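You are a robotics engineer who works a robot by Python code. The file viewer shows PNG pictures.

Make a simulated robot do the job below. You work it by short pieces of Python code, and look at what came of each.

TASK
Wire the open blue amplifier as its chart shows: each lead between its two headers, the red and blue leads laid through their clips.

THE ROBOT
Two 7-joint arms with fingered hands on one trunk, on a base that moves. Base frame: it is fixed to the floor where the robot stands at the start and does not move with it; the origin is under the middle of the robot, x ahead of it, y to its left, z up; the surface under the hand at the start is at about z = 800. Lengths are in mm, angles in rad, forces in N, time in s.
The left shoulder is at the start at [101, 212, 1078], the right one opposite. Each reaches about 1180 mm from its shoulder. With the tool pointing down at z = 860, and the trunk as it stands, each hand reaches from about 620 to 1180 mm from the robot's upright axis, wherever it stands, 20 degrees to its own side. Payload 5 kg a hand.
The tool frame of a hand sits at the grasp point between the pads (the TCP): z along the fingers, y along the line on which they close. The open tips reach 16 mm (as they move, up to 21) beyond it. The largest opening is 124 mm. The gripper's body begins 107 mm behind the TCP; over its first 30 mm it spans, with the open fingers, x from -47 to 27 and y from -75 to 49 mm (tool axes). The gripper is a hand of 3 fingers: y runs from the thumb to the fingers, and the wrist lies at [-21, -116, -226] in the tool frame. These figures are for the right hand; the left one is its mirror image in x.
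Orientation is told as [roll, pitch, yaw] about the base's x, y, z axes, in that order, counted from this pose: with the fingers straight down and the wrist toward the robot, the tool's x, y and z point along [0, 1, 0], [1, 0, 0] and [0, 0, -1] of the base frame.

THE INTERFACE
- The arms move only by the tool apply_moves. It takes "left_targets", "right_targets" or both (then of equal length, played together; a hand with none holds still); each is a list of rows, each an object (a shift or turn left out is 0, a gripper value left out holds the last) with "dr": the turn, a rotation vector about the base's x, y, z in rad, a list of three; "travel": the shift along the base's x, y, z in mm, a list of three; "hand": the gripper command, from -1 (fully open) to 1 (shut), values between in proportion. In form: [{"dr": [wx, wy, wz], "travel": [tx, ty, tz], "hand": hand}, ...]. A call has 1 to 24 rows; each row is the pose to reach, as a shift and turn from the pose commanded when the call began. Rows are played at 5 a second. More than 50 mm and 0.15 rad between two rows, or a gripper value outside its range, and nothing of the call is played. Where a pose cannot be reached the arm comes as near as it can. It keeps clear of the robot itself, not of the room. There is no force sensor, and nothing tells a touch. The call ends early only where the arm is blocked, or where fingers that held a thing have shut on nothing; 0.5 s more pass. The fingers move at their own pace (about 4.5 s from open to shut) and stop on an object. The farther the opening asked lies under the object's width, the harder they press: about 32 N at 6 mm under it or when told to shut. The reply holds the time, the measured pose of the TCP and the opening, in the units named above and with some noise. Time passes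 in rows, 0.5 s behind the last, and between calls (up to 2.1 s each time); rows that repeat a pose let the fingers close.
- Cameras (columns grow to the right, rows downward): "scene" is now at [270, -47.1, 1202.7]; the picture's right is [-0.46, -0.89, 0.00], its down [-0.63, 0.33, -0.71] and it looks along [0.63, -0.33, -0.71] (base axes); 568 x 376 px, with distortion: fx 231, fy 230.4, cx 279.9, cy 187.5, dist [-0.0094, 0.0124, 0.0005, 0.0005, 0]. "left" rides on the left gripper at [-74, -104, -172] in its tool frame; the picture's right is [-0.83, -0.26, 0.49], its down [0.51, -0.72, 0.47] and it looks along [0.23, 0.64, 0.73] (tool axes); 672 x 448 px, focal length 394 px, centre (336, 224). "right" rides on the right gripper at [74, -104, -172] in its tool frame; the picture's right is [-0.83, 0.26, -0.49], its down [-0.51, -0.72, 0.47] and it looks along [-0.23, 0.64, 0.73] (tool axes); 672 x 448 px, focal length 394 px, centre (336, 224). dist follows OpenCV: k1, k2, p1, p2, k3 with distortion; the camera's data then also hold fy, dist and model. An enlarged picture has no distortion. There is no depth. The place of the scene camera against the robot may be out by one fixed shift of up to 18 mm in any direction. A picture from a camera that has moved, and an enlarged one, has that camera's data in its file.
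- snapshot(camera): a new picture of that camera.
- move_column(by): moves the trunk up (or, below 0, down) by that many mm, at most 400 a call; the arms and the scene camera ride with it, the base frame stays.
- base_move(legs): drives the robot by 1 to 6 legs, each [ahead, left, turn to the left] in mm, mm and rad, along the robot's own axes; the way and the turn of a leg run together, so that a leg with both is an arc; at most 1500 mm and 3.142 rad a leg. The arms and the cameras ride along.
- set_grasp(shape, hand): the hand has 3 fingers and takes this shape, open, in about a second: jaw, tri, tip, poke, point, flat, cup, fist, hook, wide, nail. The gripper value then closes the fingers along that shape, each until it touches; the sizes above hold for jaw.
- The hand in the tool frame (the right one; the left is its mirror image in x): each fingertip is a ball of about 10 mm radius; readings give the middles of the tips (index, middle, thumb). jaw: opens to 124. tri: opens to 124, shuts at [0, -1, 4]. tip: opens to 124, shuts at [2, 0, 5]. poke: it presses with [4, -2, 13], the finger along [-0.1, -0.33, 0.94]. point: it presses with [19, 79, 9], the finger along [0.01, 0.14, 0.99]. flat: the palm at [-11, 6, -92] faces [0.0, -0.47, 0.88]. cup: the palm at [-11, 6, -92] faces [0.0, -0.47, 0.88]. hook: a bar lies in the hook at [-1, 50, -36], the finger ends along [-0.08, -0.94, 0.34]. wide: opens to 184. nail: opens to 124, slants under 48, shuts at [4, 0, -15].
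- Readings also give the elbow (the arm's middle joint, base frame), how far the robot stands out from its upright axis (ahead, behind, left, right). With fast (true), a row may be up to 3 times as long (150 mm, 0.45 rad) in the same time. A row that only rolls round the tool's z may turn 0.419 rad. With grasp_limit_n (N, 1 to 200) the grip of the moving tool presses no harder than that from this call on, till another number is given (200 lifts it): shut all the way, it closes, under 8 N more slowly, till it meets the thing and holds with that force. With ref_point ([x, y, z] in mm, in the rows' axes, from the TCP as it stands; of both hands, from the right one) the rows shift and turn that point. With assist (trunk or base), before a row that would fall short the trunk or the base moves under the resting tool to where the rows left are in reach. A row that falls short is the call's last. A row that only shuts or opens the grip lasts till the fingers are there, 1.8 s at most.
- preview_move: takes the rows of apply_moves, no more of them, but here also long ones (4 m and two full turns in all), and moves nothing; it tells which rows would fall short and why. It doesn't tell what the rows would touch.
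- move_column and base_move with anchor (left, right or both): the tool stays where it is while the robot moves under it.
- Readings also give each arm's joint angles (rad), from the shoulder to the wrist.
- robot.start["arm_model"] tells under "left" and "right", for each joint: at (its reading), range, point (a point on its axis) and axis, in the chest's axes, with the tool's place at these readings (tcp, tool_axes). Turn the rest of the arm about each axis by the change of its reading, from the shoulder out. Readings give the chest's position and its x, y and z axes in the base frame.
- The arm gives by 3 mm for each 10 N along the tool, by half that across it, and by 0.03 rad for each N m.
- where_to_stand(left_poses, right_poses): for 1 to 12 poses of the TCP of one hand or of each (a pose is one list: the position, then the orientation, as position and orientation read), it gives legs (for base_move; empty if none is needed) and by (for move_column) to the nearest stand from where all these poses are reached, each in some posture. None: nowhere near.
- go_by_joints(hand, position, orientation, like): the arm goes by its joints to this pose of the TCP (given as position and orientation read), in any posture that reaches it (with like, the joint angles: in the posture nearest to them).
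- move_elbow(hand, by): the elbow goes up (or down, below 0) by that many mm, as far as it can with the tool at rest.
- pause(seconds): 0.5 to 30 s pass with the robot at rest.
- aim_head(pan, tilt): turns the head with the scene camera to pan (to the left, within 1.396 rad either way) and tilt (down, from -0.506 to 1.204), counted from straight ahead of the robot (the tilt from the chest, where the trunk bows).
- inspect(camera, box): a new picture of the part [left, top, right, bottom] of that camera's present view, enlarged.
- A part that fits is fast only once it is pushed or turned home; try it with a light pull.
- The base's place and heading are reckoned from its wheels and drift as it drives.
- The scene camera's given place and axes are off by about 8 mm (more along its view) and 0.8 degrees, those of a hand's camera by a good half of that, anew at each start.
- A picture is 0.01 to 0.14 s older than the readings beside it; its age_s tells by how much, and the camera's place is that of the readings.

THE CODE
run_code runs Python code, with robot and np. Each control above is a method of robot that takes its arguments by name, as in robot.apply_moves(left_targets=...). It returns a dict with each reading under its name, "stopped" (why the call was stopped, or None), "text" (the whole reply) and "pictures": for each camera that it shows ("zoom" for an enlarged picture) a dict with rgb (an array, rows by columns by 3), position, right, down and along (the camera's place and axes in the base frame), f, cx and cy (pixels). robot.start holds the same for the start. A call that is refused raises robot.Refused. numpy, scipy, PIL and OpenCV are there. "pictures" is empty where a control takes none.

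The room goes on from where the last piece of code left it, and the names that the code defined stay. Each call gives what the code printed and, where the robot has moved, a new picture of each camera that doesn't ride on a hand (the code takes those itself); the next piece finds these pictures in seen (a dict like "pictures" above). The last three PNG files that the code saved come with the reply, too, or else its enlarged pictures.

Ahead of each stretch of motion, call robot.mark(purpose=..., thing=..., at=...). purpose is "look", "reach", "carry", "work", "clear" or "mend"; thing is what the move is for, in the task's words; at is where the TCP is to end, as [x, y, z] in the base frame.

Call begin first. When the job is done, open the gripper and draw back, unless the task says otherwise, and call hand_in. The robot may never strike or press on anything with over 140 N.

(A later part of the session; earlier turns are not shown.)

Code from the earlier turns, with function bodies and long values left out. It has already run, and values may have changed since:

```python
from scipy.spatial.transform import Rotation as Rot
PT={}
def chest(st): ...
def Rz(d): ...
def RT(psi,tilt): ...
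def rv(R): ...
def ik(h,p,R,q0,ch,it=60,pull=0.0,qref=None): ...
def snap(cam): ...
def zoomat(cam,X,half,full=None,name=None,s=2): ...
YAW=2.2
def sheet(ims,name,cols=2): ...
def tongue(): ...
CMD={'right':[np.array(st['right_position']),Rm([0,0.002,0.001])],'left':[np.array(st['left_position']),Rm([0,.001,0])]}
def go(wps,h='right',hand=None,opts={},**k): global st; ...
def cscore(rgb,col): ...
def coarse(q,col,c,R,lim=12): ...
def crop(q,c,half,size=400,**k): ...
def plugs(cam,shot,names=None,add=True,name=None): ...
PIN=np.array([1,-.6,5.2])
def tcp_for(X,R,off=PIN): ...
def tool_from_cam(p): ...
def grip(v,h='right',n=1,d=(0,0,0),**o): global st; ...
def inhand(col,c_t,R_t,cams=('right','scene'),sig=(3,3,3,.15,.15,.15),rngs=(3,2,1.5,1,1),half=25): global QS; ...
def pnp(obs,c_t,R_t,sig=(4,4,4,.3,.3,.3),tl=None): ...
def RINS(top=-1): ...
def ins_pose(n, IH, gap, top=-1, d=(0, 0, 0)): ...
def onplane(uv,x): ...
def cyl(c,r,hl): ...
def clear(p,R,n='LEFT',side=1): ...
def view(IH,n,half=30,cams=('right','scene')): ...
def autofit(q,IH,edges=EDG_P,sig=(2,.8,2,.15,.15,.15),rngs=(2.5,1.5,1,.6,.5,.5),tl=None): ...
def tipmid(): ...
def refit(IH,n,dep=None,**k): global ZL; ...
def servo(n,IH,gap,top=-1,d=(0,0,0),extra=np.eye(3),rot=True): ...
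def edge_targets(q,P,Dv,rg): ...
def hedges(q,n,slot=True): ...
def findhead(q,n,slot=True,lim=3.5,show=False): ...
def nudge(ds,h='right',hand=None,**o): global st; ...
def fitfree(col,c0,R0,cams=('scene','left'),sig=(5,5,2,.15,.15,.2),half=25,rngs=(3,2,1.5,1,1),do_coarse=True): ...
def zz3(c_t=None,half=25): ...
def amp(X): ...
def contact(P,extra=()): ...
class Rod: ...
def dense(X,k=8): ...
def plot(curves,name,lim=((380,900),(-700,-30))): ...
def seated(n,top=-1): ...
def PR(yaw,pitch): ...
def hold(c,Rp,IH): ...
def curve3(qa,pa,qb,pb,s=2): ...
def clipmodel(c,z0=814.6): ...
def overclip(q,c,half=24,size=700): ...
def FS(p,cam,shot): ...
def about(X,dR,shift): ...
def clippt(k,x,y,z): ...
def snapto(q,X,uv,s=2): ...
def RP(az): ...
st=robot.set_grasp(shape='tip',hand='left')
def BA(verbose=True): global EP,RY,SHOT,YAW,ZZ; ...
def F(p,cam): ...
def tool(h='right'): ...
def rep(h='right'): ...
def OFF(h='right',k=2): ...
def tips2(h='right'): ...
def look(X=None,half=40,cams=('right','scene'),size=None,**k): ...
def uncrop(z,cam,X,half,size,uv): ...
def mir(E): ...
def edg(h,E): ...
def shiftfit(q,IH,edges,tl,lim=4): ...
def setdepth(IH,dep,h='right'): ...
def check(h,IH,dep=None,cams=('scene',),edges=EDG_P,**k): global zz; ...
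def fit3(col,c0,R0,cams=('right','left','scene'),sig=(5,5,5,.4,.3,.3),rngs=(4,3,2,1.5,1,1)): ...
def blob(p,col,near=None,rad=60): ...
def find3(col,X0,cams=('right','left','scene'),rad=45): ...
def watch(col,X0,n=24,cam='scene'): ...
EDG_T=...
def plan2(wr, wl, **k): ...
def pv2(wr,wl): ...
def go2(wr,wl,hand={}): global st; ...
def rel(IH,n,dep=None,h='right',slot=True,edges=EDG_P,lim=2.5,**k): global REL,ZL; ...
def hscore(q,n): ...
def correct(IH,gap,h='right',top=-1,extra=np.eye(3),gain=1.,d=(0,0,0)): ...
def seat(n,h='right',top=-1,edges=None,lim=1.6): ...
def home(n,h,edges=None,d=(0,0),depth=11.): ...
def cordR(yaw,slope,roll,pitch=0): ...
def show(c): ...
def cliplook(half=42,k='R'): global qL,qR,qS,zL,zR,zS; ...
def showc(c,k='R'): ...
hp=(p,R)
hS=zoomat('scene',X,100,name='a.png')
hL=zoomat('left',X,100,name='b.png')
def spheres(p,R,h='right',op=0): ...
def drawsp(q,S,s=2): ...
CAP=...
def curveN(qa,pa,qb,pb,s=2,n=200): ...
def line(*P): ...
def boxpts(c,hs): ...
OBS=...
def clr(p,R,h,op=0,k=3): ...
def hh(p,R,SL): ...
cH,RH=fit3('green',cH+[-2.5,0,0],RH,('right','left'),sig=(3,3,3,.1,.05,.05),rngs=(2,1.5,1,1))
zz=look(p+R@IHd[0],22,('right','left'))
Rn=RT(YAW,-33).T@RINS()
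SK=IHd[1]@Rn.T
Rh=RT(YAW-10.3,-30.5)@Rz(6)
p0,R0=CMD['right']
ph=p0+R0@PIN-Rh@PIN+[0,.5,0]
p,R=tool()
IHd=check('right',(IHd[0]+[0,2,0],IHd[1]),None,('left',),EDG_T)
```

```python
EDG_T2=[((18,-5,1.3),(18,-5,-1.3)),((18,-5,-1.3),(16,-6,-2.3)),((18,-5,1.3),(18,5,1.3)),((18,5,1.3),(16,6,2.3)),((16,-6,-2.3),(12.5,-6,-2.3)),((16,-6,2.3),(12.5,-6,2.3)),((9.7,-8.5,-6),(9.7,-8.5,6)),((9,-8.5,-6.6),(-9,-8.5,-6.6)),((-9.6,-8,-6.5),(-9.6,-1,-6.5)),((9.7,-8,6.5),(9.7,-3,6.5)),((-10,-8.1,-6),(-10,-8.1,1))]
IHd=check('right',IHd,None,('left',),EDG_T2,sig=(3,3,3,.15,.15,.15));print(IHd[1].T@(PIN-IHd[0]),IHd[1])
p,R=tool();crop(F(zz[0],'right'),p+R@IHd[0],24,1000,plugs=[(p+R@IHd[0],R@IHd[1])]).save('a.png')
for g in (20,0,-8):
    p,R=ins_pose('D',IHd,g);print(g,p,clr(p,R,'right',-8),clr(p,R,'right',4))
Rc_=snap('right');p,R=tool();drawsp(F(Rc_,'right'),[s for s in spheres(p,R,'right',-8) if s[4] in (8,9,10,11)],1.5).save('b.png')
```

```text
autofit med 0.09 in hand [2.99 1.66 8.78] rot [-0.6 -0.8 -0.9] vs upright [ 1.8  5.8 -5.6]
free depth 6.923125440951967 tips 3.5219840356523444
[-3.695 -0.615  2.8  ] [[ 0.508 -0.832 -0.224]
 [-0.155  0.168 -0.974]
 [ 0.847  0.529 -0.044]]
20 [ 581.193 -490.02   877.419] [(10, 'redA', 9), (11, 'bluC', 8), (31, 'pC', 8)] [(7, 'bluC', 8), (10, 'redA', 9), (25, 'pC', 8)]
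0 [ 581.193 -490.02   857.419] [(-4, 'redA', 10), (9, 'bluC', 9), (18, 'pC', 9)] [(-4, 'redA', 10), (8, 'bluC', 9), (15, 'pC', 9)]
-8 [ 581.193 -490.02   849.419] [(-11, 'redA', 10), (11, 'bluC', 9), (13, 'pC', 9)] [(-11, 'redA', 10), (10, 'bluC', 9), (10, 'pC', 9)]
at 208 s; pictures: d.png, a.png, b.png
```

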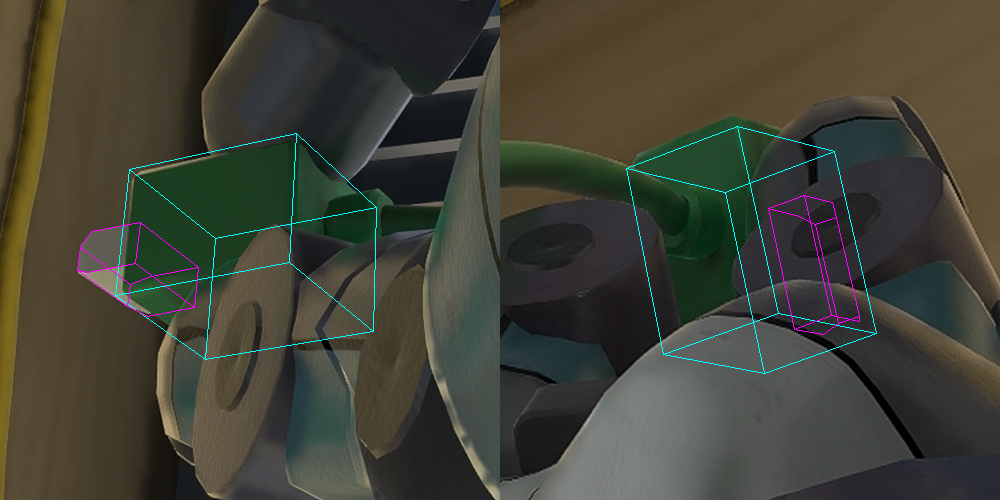

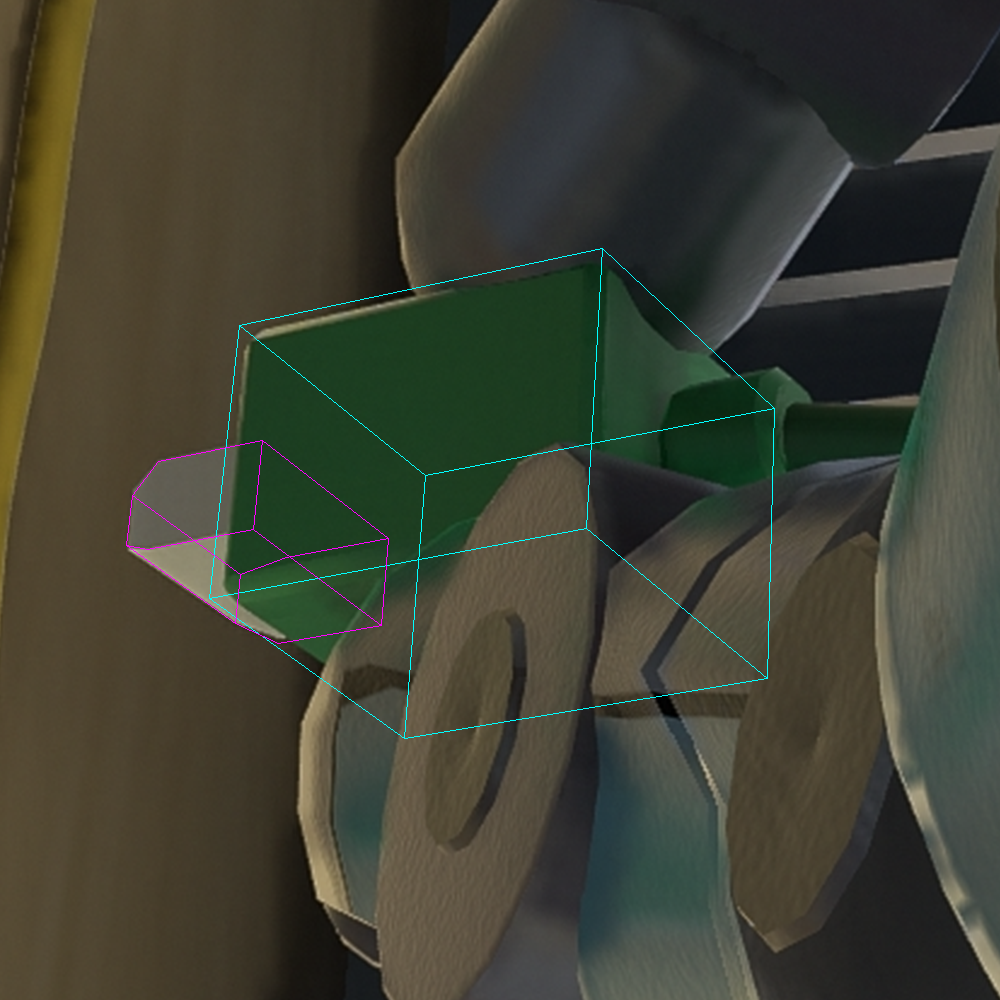

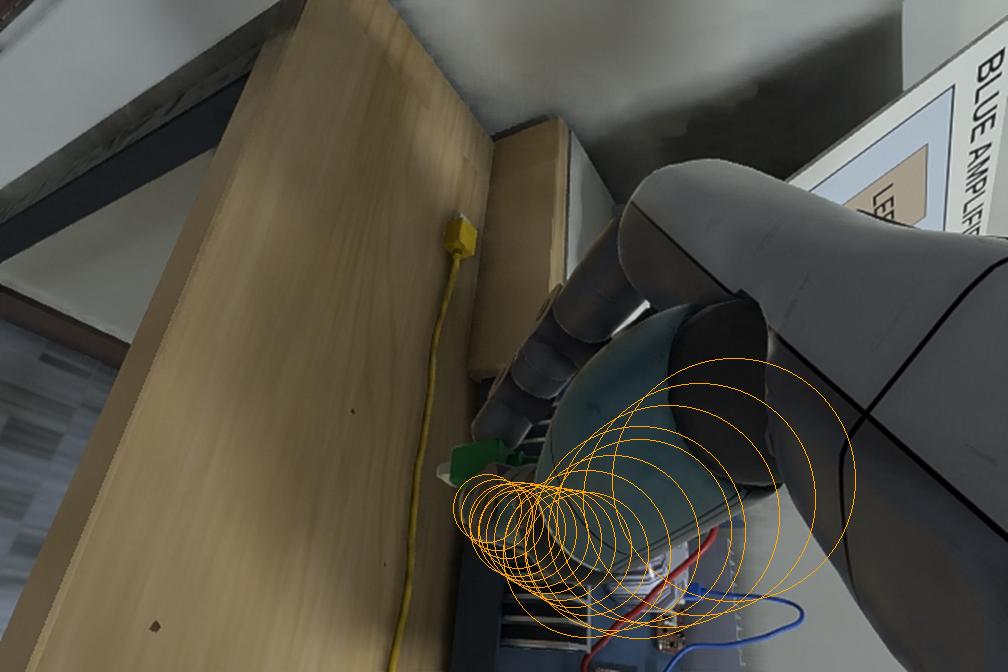

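```python
CAP[8:12]=[((0.5,-19,2),(-1,-31,-22),11),((-1,-31,-22),(1,-42,-60),13),((1,-42,-60),(1,-33,-76),16.5),((1,-33,-76),(1,-22,-100),20)]
S_=[s for s in spheres(*hp) if s[4] in (8,9,10,11)]
sheet([drawsp(F(Rc_,'right'),[s for s in spheres(p,R,'right',-8) if s[4] in (8,9,10,11)],1.),drawsp(F(hS,'scene'),S_,1.2),drawsp(F(hL,'left'),S_,1.)],'a.png',3)
IHd=setdepth(IHd,5.3);OBS.pop('gh')
for g in (20,0,-8):
    p,R=ins_pose('D',IHd,g);print(g,p,clr(p,R,'right',-8),clr(p,R,'right',4))
pD,RD=ins_pose('D',IHd,22);pD=pD-OFF()*.5
WR=[(np.array([615,-235,940.]),Rot.from_rotvec(rv(RD@CMD['right'][1].T)*.4).as_matrix()@CMD['right'][1],30),(pD+[4,50,62],RD,38),(pD+[2,0,40],RD,22),(pD,RD,14)]
WL=[(np.array([555,-245,1160.]),None),(np.array([565,-455,1145.]),None),(np.array([570,-508,1120.]),None),(np.array([570,-512,1066.]),None)]
P=plan2(WR,WL)
for (p,R),(pl,Rl) in zip(P['right'],P['left']): print(p.round(),clr(p,R,'right',-8,2),hh(p,R,spheres(pl,Rl,'left')),np.linalg.norm(p-pl).round(),[round(np.linalg.norm(OBS[k][0]-(p+[0,0,-27]),axis=1).min()) for k in('redA','redL')])
pv2(WR,WL)
for h,W in (('right',WR),('left',WL)):
    q,e,m,Pp=ik(h,W[-1][0],P[h][-1][1],st[h+'_joint angles'],chest(st));print(q,m,Pp[3],Pp[5])
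```

```text
20 [ 581.899 -491.242  876.613] [(11, 'bluC', 8), (11, 'redA', 9), (31, 'pC', 8)] [(7, 'bluC', 8), (11, 'redA', 9), (26, 'pC', 8)]
0 [ 581.899 -491.242  856.613] [(-4, 'redA', 10), (9, 'bluC', 9), (19, 'pC', 9)] [(-4, 'redA', 10), (8, 'bluC', 9), (15, 'pC', 9)]
-8 [ 581.899 -491.242  848.613] [(-9, 'redA', 10), (11, 'bluC', 9), (14, 'pC', 9)] [(-10, 'redA', 10), (10, 'pC', 9), (11, 'bluC', 9)]
[ 658. -154.  903.] [(164, 'redL', 5), (204, 'wall', 8)] 43.0 250.0 [259, 181]
[ 647. -174.  912.] [(146, 'redL', 5), (189, 'wall', 8)] 43.0 244.0 [239, 163]
[ 634. -198.  923.] [(126, 'redL', 0), (173, 'wall', 8)] 43.0 238.0 [217, 144]
[ 623. -220.  933.] [(109, 'redL', 0), (163, 'wall', 8)] 44.0 232.0 [198, 130]
[ 613. -250.  940.] [(87, 'redL', 1), (150, 'clips', 0)] 45.0 226.0 [173, 111]
[ 608. -287.  940.] [(62, 'redL', 1), (122, 'clips', 8)] 46.0 222.0 [142, 86]
[ 603. -320.  941.] [(48, 'redL', 1), (102, 'clips', 8)] 47.0 218.0 [114, 70]
[ 598. -357.  941.] [(48, 'redL', 1), (84, 'redA', 8)] 49.0 214.0 [85, 66]
[ 594. -390.  941.] [(57, 'redA', 8), (62, 'redL', 1)] 52.0 210.0 [59, 76]
[ 589. -427.  941.] [(37, 'redA', 8), (85, 'redL', 2)] 56.0 207.0 [36, 94]
[ 586. -453.  936.] [(31, 'redA', 8), (66, 'bluC', 8)] 58.0 204.0 [34, 106]
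[ 585. -470.  929.] [(32, 'redA', 8), (52, 'bluC', 8)] 60.0 203.0 [41, 111]
[ 585. -487.  921.] [(38, 'redA', 9), (39, 'bluC', 8)] 61.0 202.0 [54, 119]
[ 584. -492.  911.] [(30, 'bluC', 8), (34, 'redA', 9)] 62.0 199.0 [58, 119]
[ 583. -492.  902.] [(23, 'bluC', 8), (28, 'redA', 9)] 61.0 196.0 [59, 114]
[ 583. -492.  892.] [(17, 'bluC', 8), (21, 'redA', 9)] 59.0 192.0 [61, 110]
[ 583. -492.  883.] [(13, 'bluC', 8), (16, 'redA', 9)] 57.0 189.0 [64, 108]
[ 582. -492.  879.] [(11, 'bluC', 8), (13, 'redA', 9)] 57.0 188.0 [65, 107]
18 every row is in reach
left fingertips at the last pose, as now bent (base frame): [[567.0, -527.0, 1061.0], [582.0, -509.0, 1138.0], [568.0, -495.0, 1062.0]]
right fingertips at the last pose, as now bent (base frame): [[598.0, -492.0, 875.0], [571.0, -464.0, 944.0], [569.0, -491.0, 875.0]]
[ 1.719  0.742 -1.358  1.767  0.388 -1.251  0.644] 0.7462872373443887 [  46.679 -555.497 1069.726] [ 451.383 -375.165 1063.316]
[ 2.062  0.099 -1.286  1.093  1.457 -1.16  -0.077] 0.5004171872140967 [ 507.806   29.474 1194.857] [ 587.709 -395.586 1291.477]
at 208 s; pictures: scene
```

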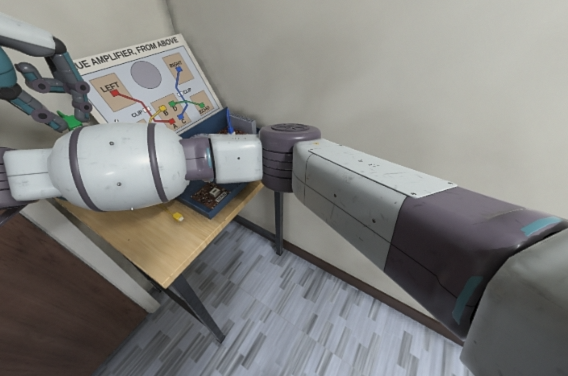

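```python
p,R=tool()
sheet([drawsp(F(Rc_,'right'),[s for s in spheres(p,R,'right',-8) if s[4] in (8,9,10,11)][::2],1.),drawsp(F(hS,'scene'),S_[::2],1.2),drawsp(F(hL,'left'),S_[::2],1.)],'a.png',3)
p,R=ins_pose('D',IHd,-8);S=spheres(p,R,'right',-8);print(S[(S[:,4]>=8)&(S[:,4]<=11)].round())
```

```text
[[ 567. -490.  844.   11.    8.]
 [ 563. -485.  851.   11.    8.]
 [ 558. -481.  857.   11.    8.]
 [ 553. -477.  863.   11.    8.]
 [ 553. -477.  863.   13.    9.]
 [ 550. -472.  869.   13.    9.]
 [ 547. -467.  875.   13.    9.]
 [ 544. -463.  881.   13.    9.]
 [ 542. -458.  887.   13.    9.]
 [ 539. -453.  893.   13.    9.]
 [ 539. -453.  893.   16.   10.]
 [ 542. -449.  900.   16.   10.]
 [ 546. -446.  907.   16.   10.]
 [ 545. -446.  907.   20.   11.]
 [ 548. -442.  915.   20.   11.]
 [ 551. -438.  922.   20.   11.]
 [ 555. -435.  929.   20.   11.]]
at 208 s; pictures: none, as the robot has not moved
```

```python
robot.mark(purpose='carry',thing='green lead plug to header D',at=list(map(float,pD)))
go2(WR,WL)
IHd=rel(IHd,'D',5.3,'right',True,EDG_T2,sig=(2,2,2,.05,.05,.05));print(IHd[1])
zS=zoomat('scene',PT['D']+[-10,0,30],70,name='b.png');zL=zoomat('left',PT['D']+[-10,0,30],70,name='c.png')
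```

```text
right t 211.5 pos [583.5, -491.6, 878.6] err [ 0.4  0.8 -0.4] [ 0.  -0.2 -0.3] w 7.8 tips [[3.6, 14.6, 4.9], [-1.6, -12.4, 3.3]] 
  q [1.7, 0.738, -1.339, 1.766, 0.375, -1.255, 0.641] elb [47.7, -553.2, 1064.7]
left t 211.5 pos [570.6, -511.2, 1065.8] err [ 1.2  1.2 -0.1] [ 0.1 -0.2  0. ] w 14.5 tips [[-3.2, 15.4, 5.3], [-1.9, -17.1, 2.1]] 
  q [2.058, 0.098, -1.283, 1.089, 1.452, -1.162, -0.08] elb [507.4, 27.6, 1197.4]
autofit med 0.09 in hand [3.48 1.23 7.5 ] rot [-3.4  1.   0.5] vs upright [-0.5 -1.2  3.1]
free depth 5.51
tip-slot [ 0.56 -0.4  22.15] cam shift [0.7 0.3 0.1] true-cmd [-0.5  0.6 -0.7]
[[ 0.505 -0.822 -0.264]
 [-0.136  0.226 -0.965]
 [ 0.852  0.523  0.002]]
at 211 s; pictures: scene, a.png, b.png, c.png
```

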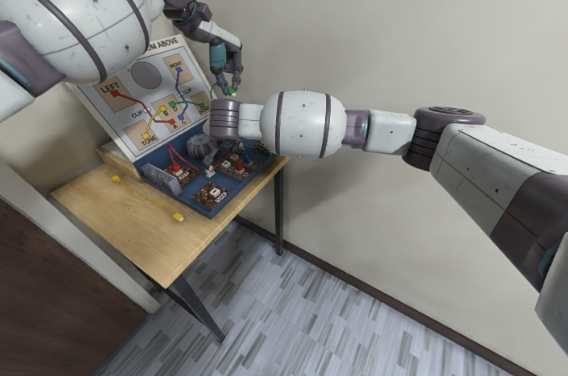

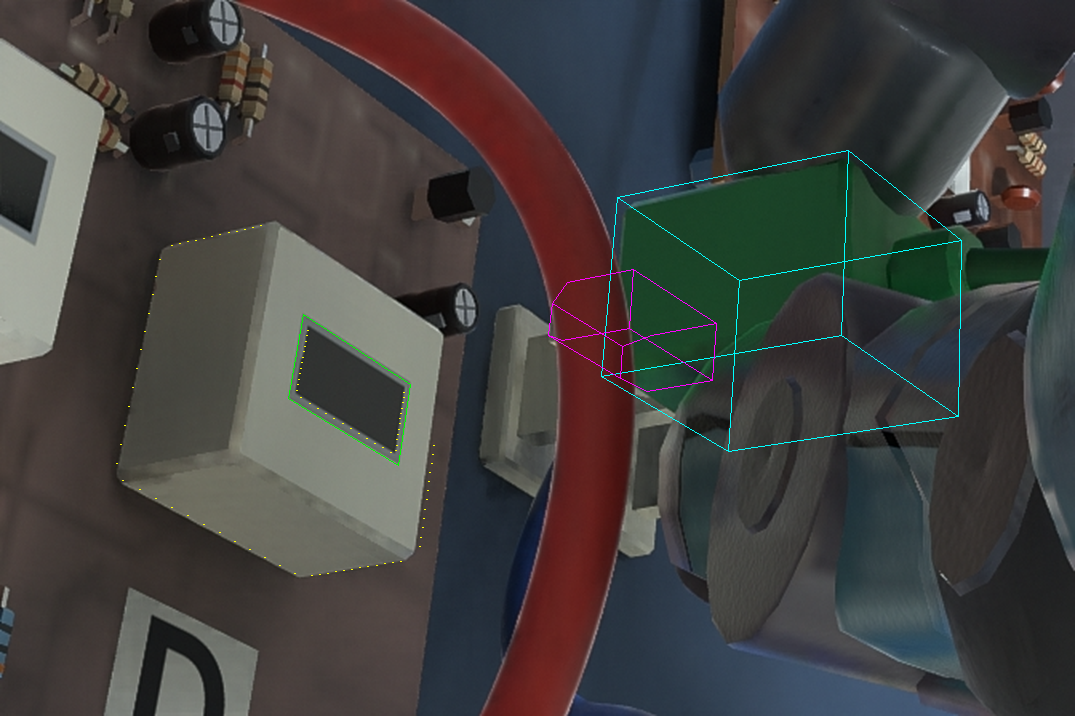

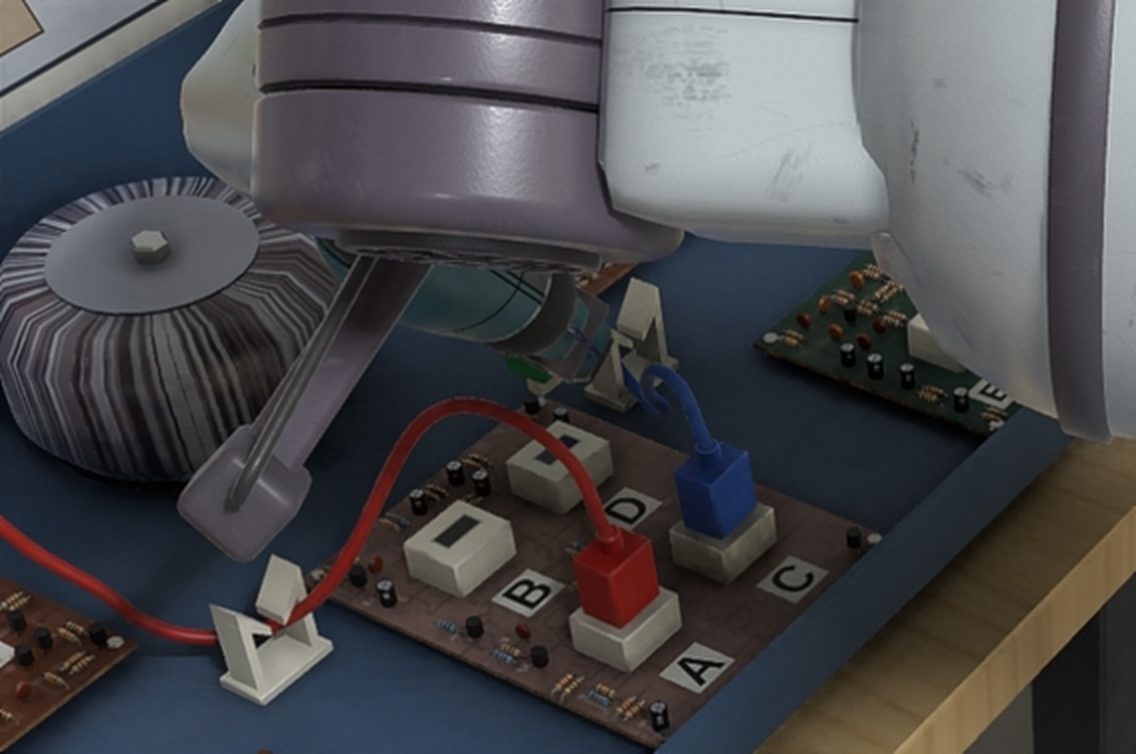

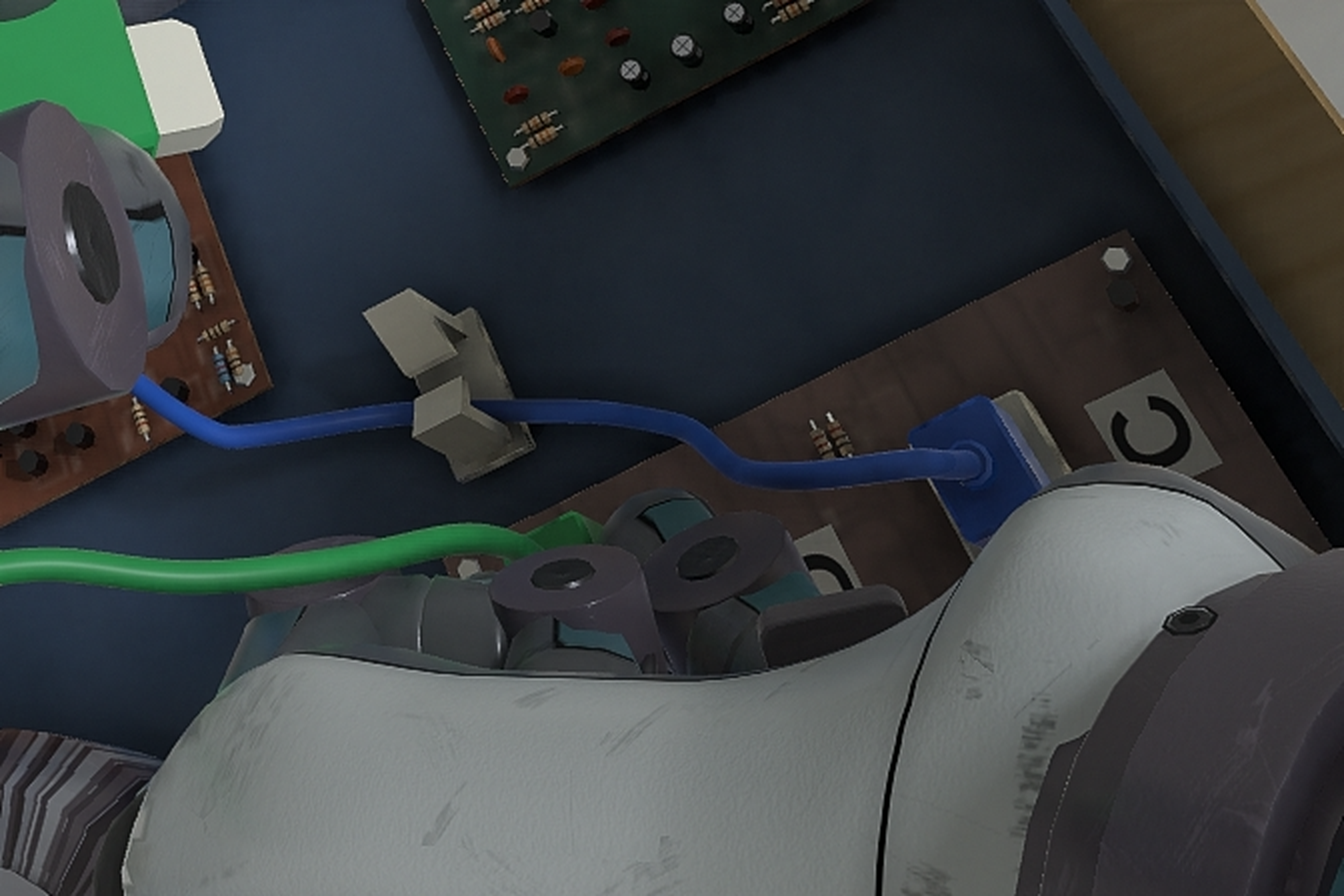

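```python
p1=CMD['right'][0]-REL+[0,0,3]
go([(p1,None,8)],'right',smooth=False)
IHd=rel(IHd,'D',5.3,'right',False,EDG_T2,sig=(2,2,2,.1,.1,.1));print(IHd[1])
zS=zoomat('scene',PT['D']+[-10,0,30],70,name='b.png')
```

```text
right t 212.4 pos [581.6, -490.9, 861.4] err [-0.2  1.1  0.4] [-0.  -0.1 -0.1] w 7.8 tips [[3.6, 14.6, 4.9], [-1.6, -12.4, 3.3]] 
  q [1.674, 0.733, -1.342, 1.752, 0.349, -1.237, 0.651] elb [46.6, -551.3, 1053.7]
autofit med 0.09 in hand [3.41 1.16 7.62] rot [ 2.6 -1.6 -0.1] vs upright [-0.5  0.4  0.6]
free depth 5.61
tip-slot [-0.15  0.12  4.27] cam shift [-0.1  0.2 -0.4] true-cmd [-0.   0.8  0.6]
[[ 0.499 -0.833 -0.24 ]
 [-0.163  0.181 -0.97 ]
 [ 0.851  0.523 -0.045]]
at 212 s; pictures: scene, a.png, b.png
```

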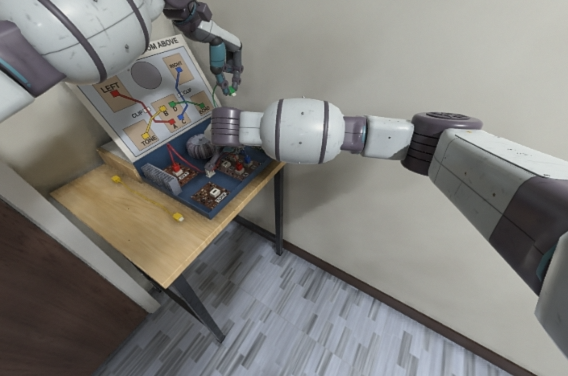

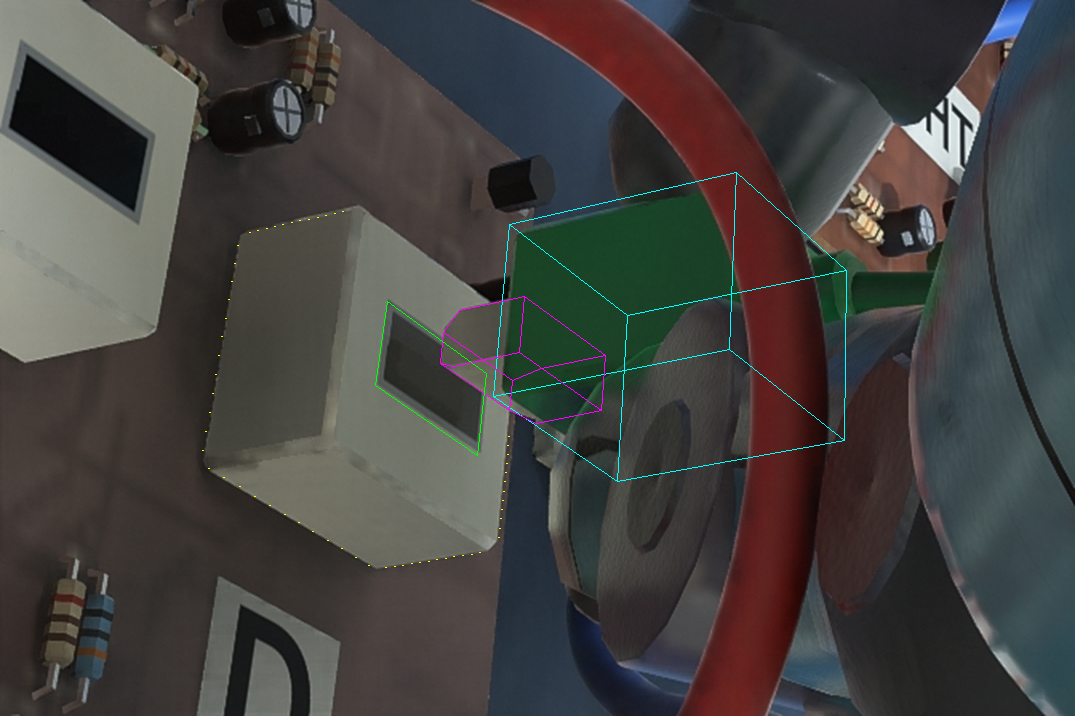

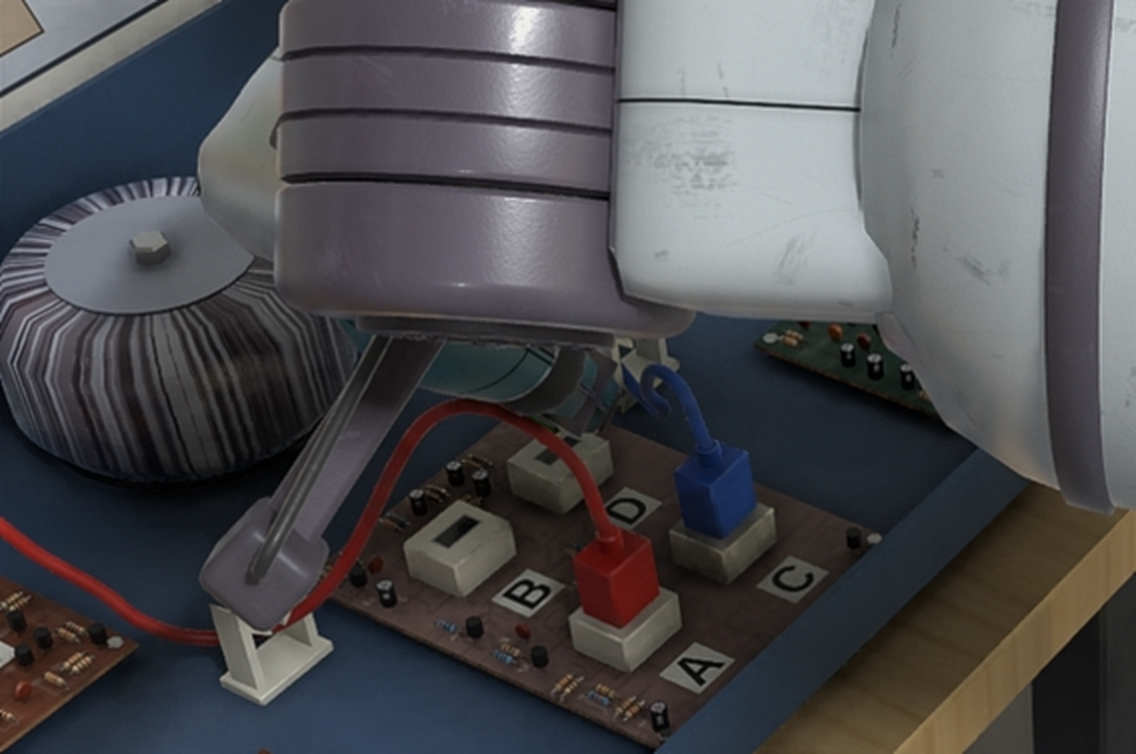

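```python
robot.mark(purpose='work',thing='green lead plug into header D',at=list(map(float,CMD['right'][0]-[0,0,12.3])))
nudge([np.array([-REL[0],-REL[1],z]) for z in (-2.5,-5,-7.7)])
EDG_T3=EDG_T2[4:]
IH2=rel(IHd,'D',5.3,'right',False,EDG_T3,sig=(1,1,1,.03,.03,.03));print(IH2[1])
```

```text
right t 213.2 pos [581.6, -488.8, 856.8] err [-1.1  2.5  4. ] [-0.1 -0.3 -0.2] w 7.9 tips [[3.6, 14.6, 4.9], [-2.3, -12.3, 2.9]] 
  q [1.667, 0.731, -1.34, 1.752, 0.339, -1.234, 0.656] elb [46.1, -549.0, 1055.7]
autofit med 0.07 in hand [2.63 0.85 6.91] rot [ 0.4 -1.  -0.9] vs upright [0.3 1.2 0.1]
free depth 5.14
tip-slot [-0.79  0.92  0.86] cam shift [-0.6  0.2 -0.8] true-cmd [-0.3  2.1  4.2]
[[ 0.508 -0.827 -0.242]
 [-0.182  0.172 -0.968]
 [ 0.842  0.536 -0.063]]
at 213 s; pictures: scene, a.png
```

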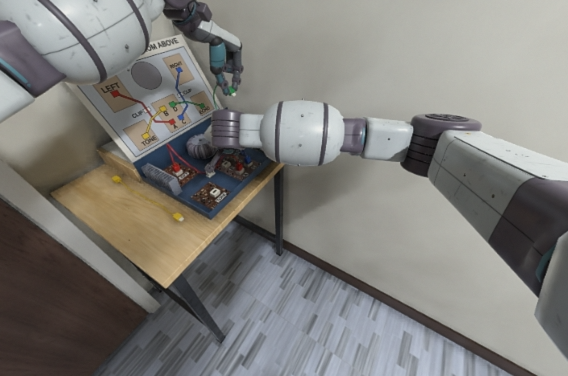

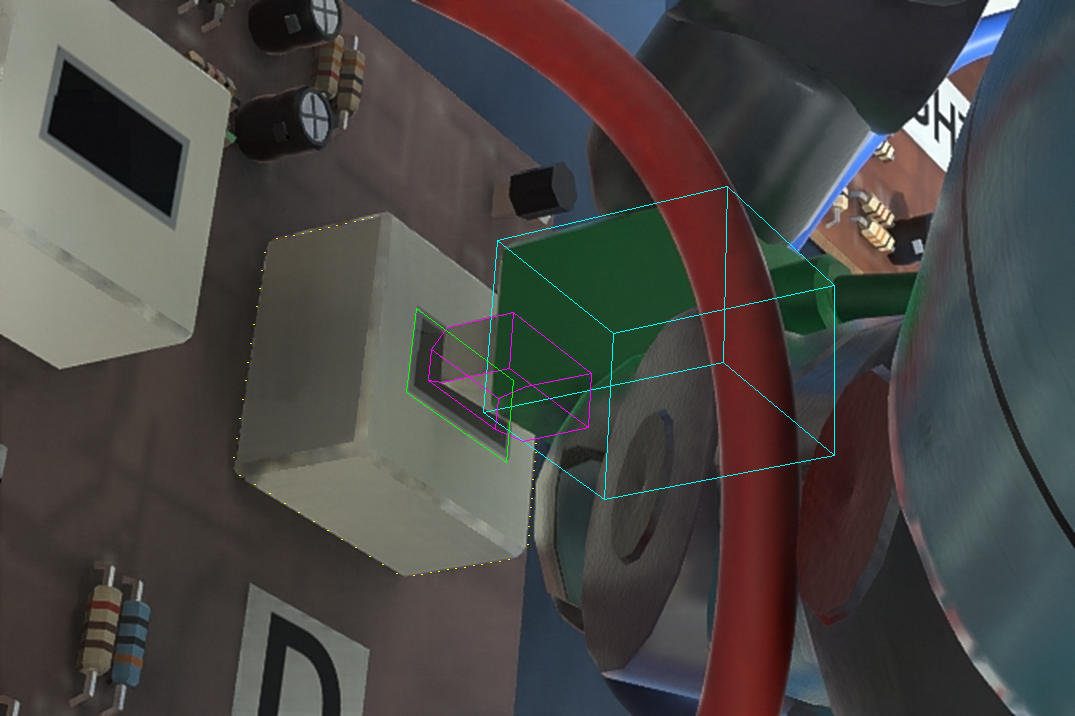

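```python
z=zoomat('right',PT['D']+[0,0,3],14);q=F(z,'right');im=crop(q,PT['D']+[0,0,2],13,900)
from PIL import ImageOps
ImageOps.autocontrast(im).save('a.png')
zS=zoomat('scene',PT['D']+[-10,0,30],60,name='b.png');zL=zoomat('left',PT['D']+[-10,0,30],45,name='c.png')
```

```text
at 213 s; pictures: a.png, b.png, c.png
```

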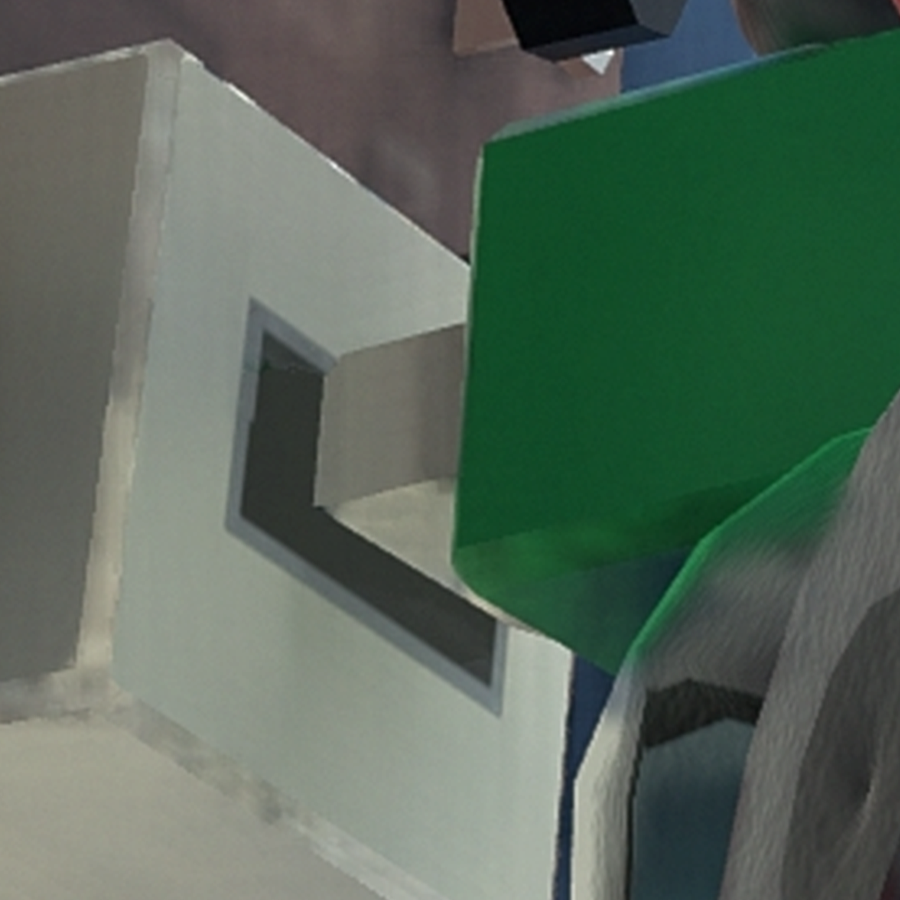

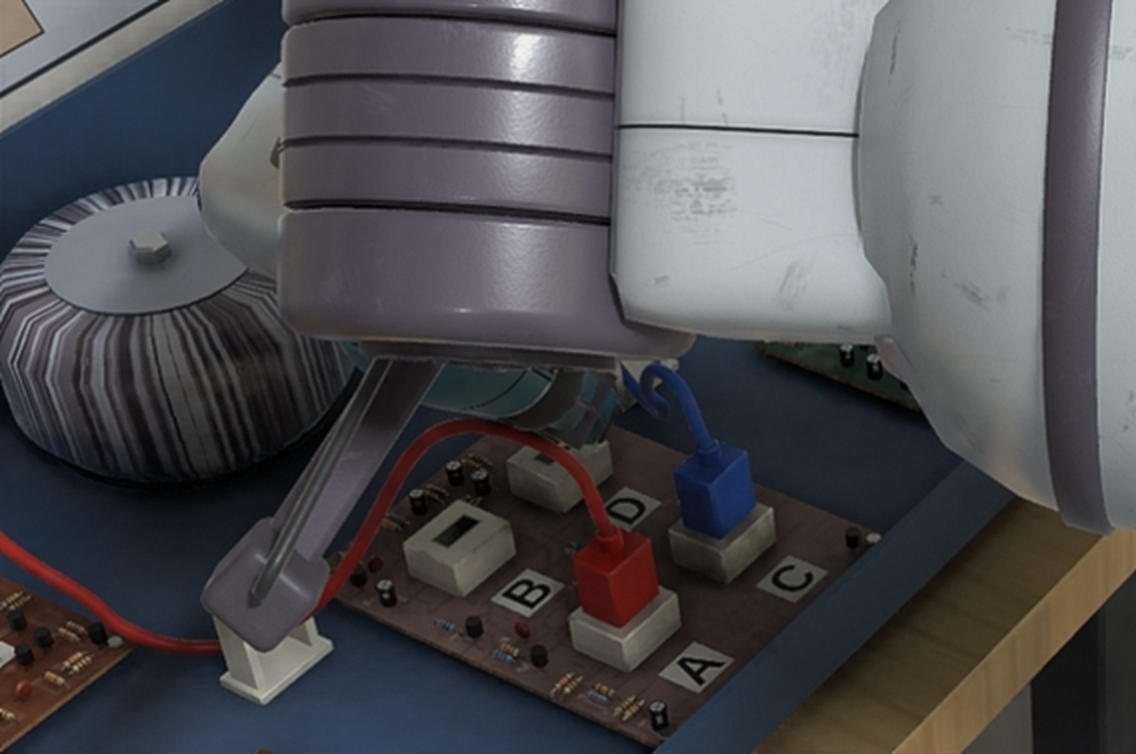

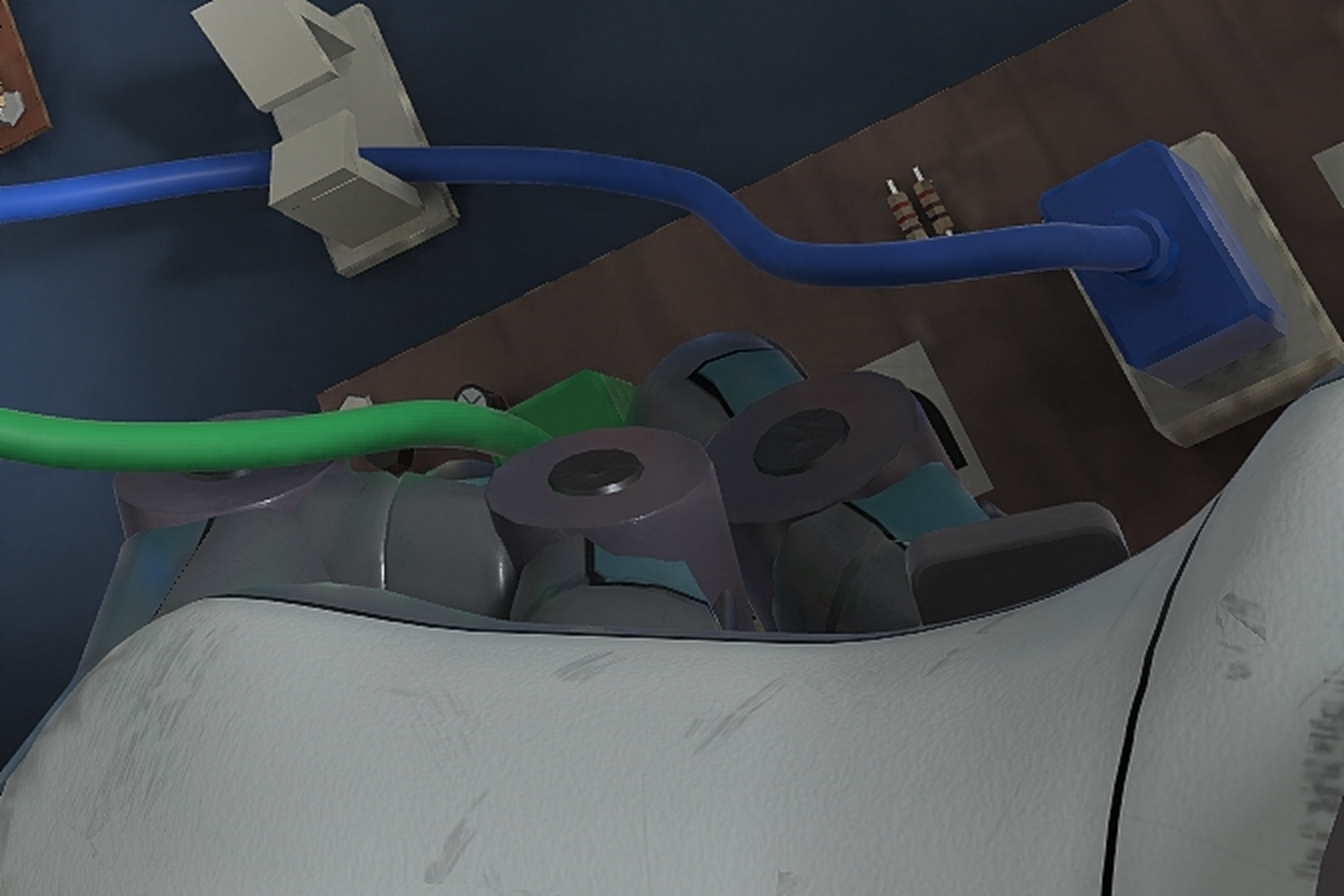

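```python
nudge([np.array(d,float) for d in [(0,0.5,4),(-1.1,2.9,4.5),(-1.1,2.9,2),(-1.1,2.9,0)]])
IH2=rel(IH2,'D',5.3,'right',False,EDG_T3,sig=(1,1,1,.03,.03,.03));print(IH2[1])
z=zoomat('right',PT['D']+[0,0,3],14);q=F(z,'right');ImageOps.autocontrast(crop(q,PT['D']+[0,0,2],13,700)).save('b.png')
```

```text
right t 214.4 pos [581.0, -487.0, 855.0] err [0.3 1.5 2.1] [-0.  -0.3 -0.2] w 7.9 tips [[3.6, 14.6, 4.9], [-2.3, -12.3, 2.9]] 
  q [1.662, 0.731, -1.339, 1.756, 0.333, -1.237, 0.658] elb [46.4, -550.0, 1052.6]
autofit med 0.08 in hand [2.37 1.16 7.26] rot [-0.6  0.1 -0.6] vs upright [1.  1.1 0.7]
free depth 5.66
tip-slot [-2.07  3.34 -0.97] cam shift [0.7 0.3 0.2] true-cmd [-0.6  1.4  2.2]
[[ 0.517 -0.819 -0.25 ]
 [-0.182  0.18  -0.967]
 [ 0.836  0.545 -0.056]]
at 214 s; pictures: scene, a.png, b.png
```

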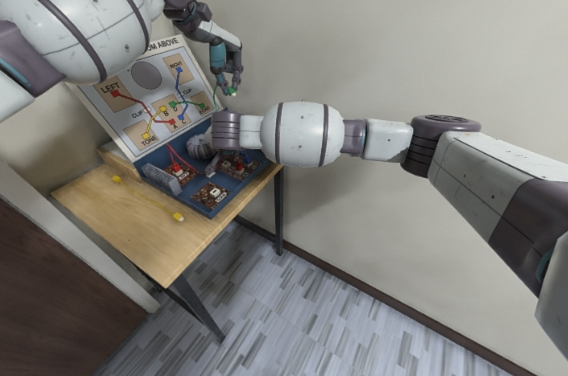

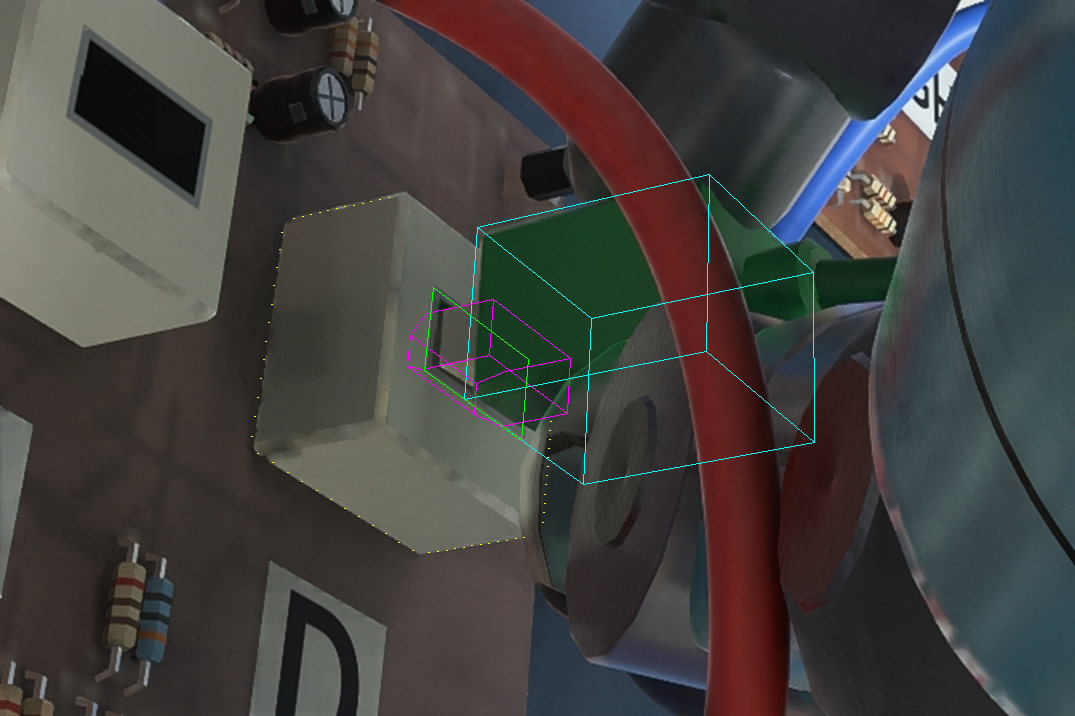

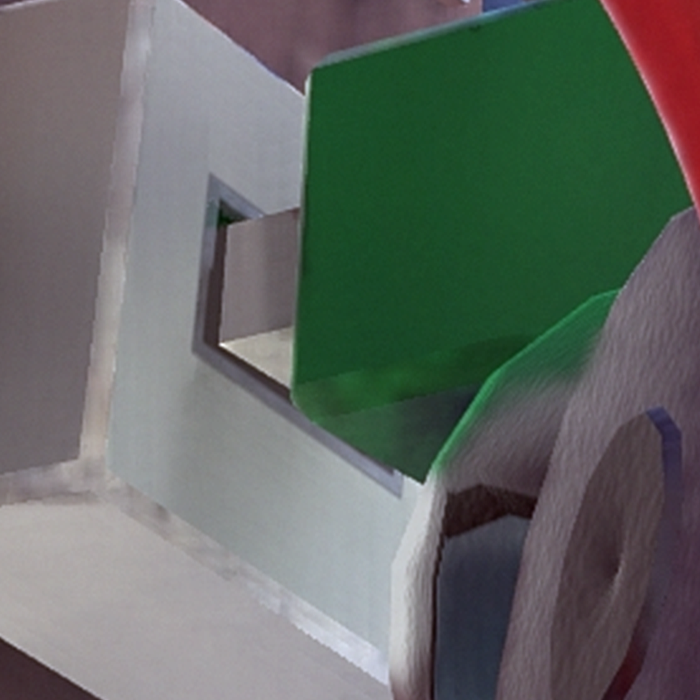

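```python
nudge([np.array(d,float) for d in [(0,-.5,-2.5),(.1,-.9,-5.5),(.2,-1.2,-8.5),(.2,-1.4,-10.5)]],grasp_limit_n=30)
EDG_T4=EDG_T2[6:]
im,g,e=seat('D','right',edges=EDG_T4)
z=zoomat('right',PT['D']+[0,0,3],18);q=F(z,'right');sheet([im,ImageOps.autocontrast(crop(q,PT['D']+[0,0,4],18,550))],'a.png')
zS=zoomat('scene',PT['B']+[0,20,20],60,name='b.png')
```

```text
right t 215.7 pos [581.5, -487.5, 846.6] err [0.2 2.7 5.8] [-0.1 -0.5 -0.3] w 7.5 tips [[3.0, 15.5, 4.6], [-4.5, -11.1, 2.8]] 
  q [1.665, 0.73, -1.356, 1.749, 0.328, -1.227, 0.674] elb [45.1, -550.2, 1050.7]
seat: centre-ideal [ 0.12  0.13 -0.02] tilt [-0.8  1.6 -0.6] true-cmd [0.  2.6 5.7] in hand [0.5 2.4 8.5]
at 216 s; pictures: scene, a.png, b.png
```

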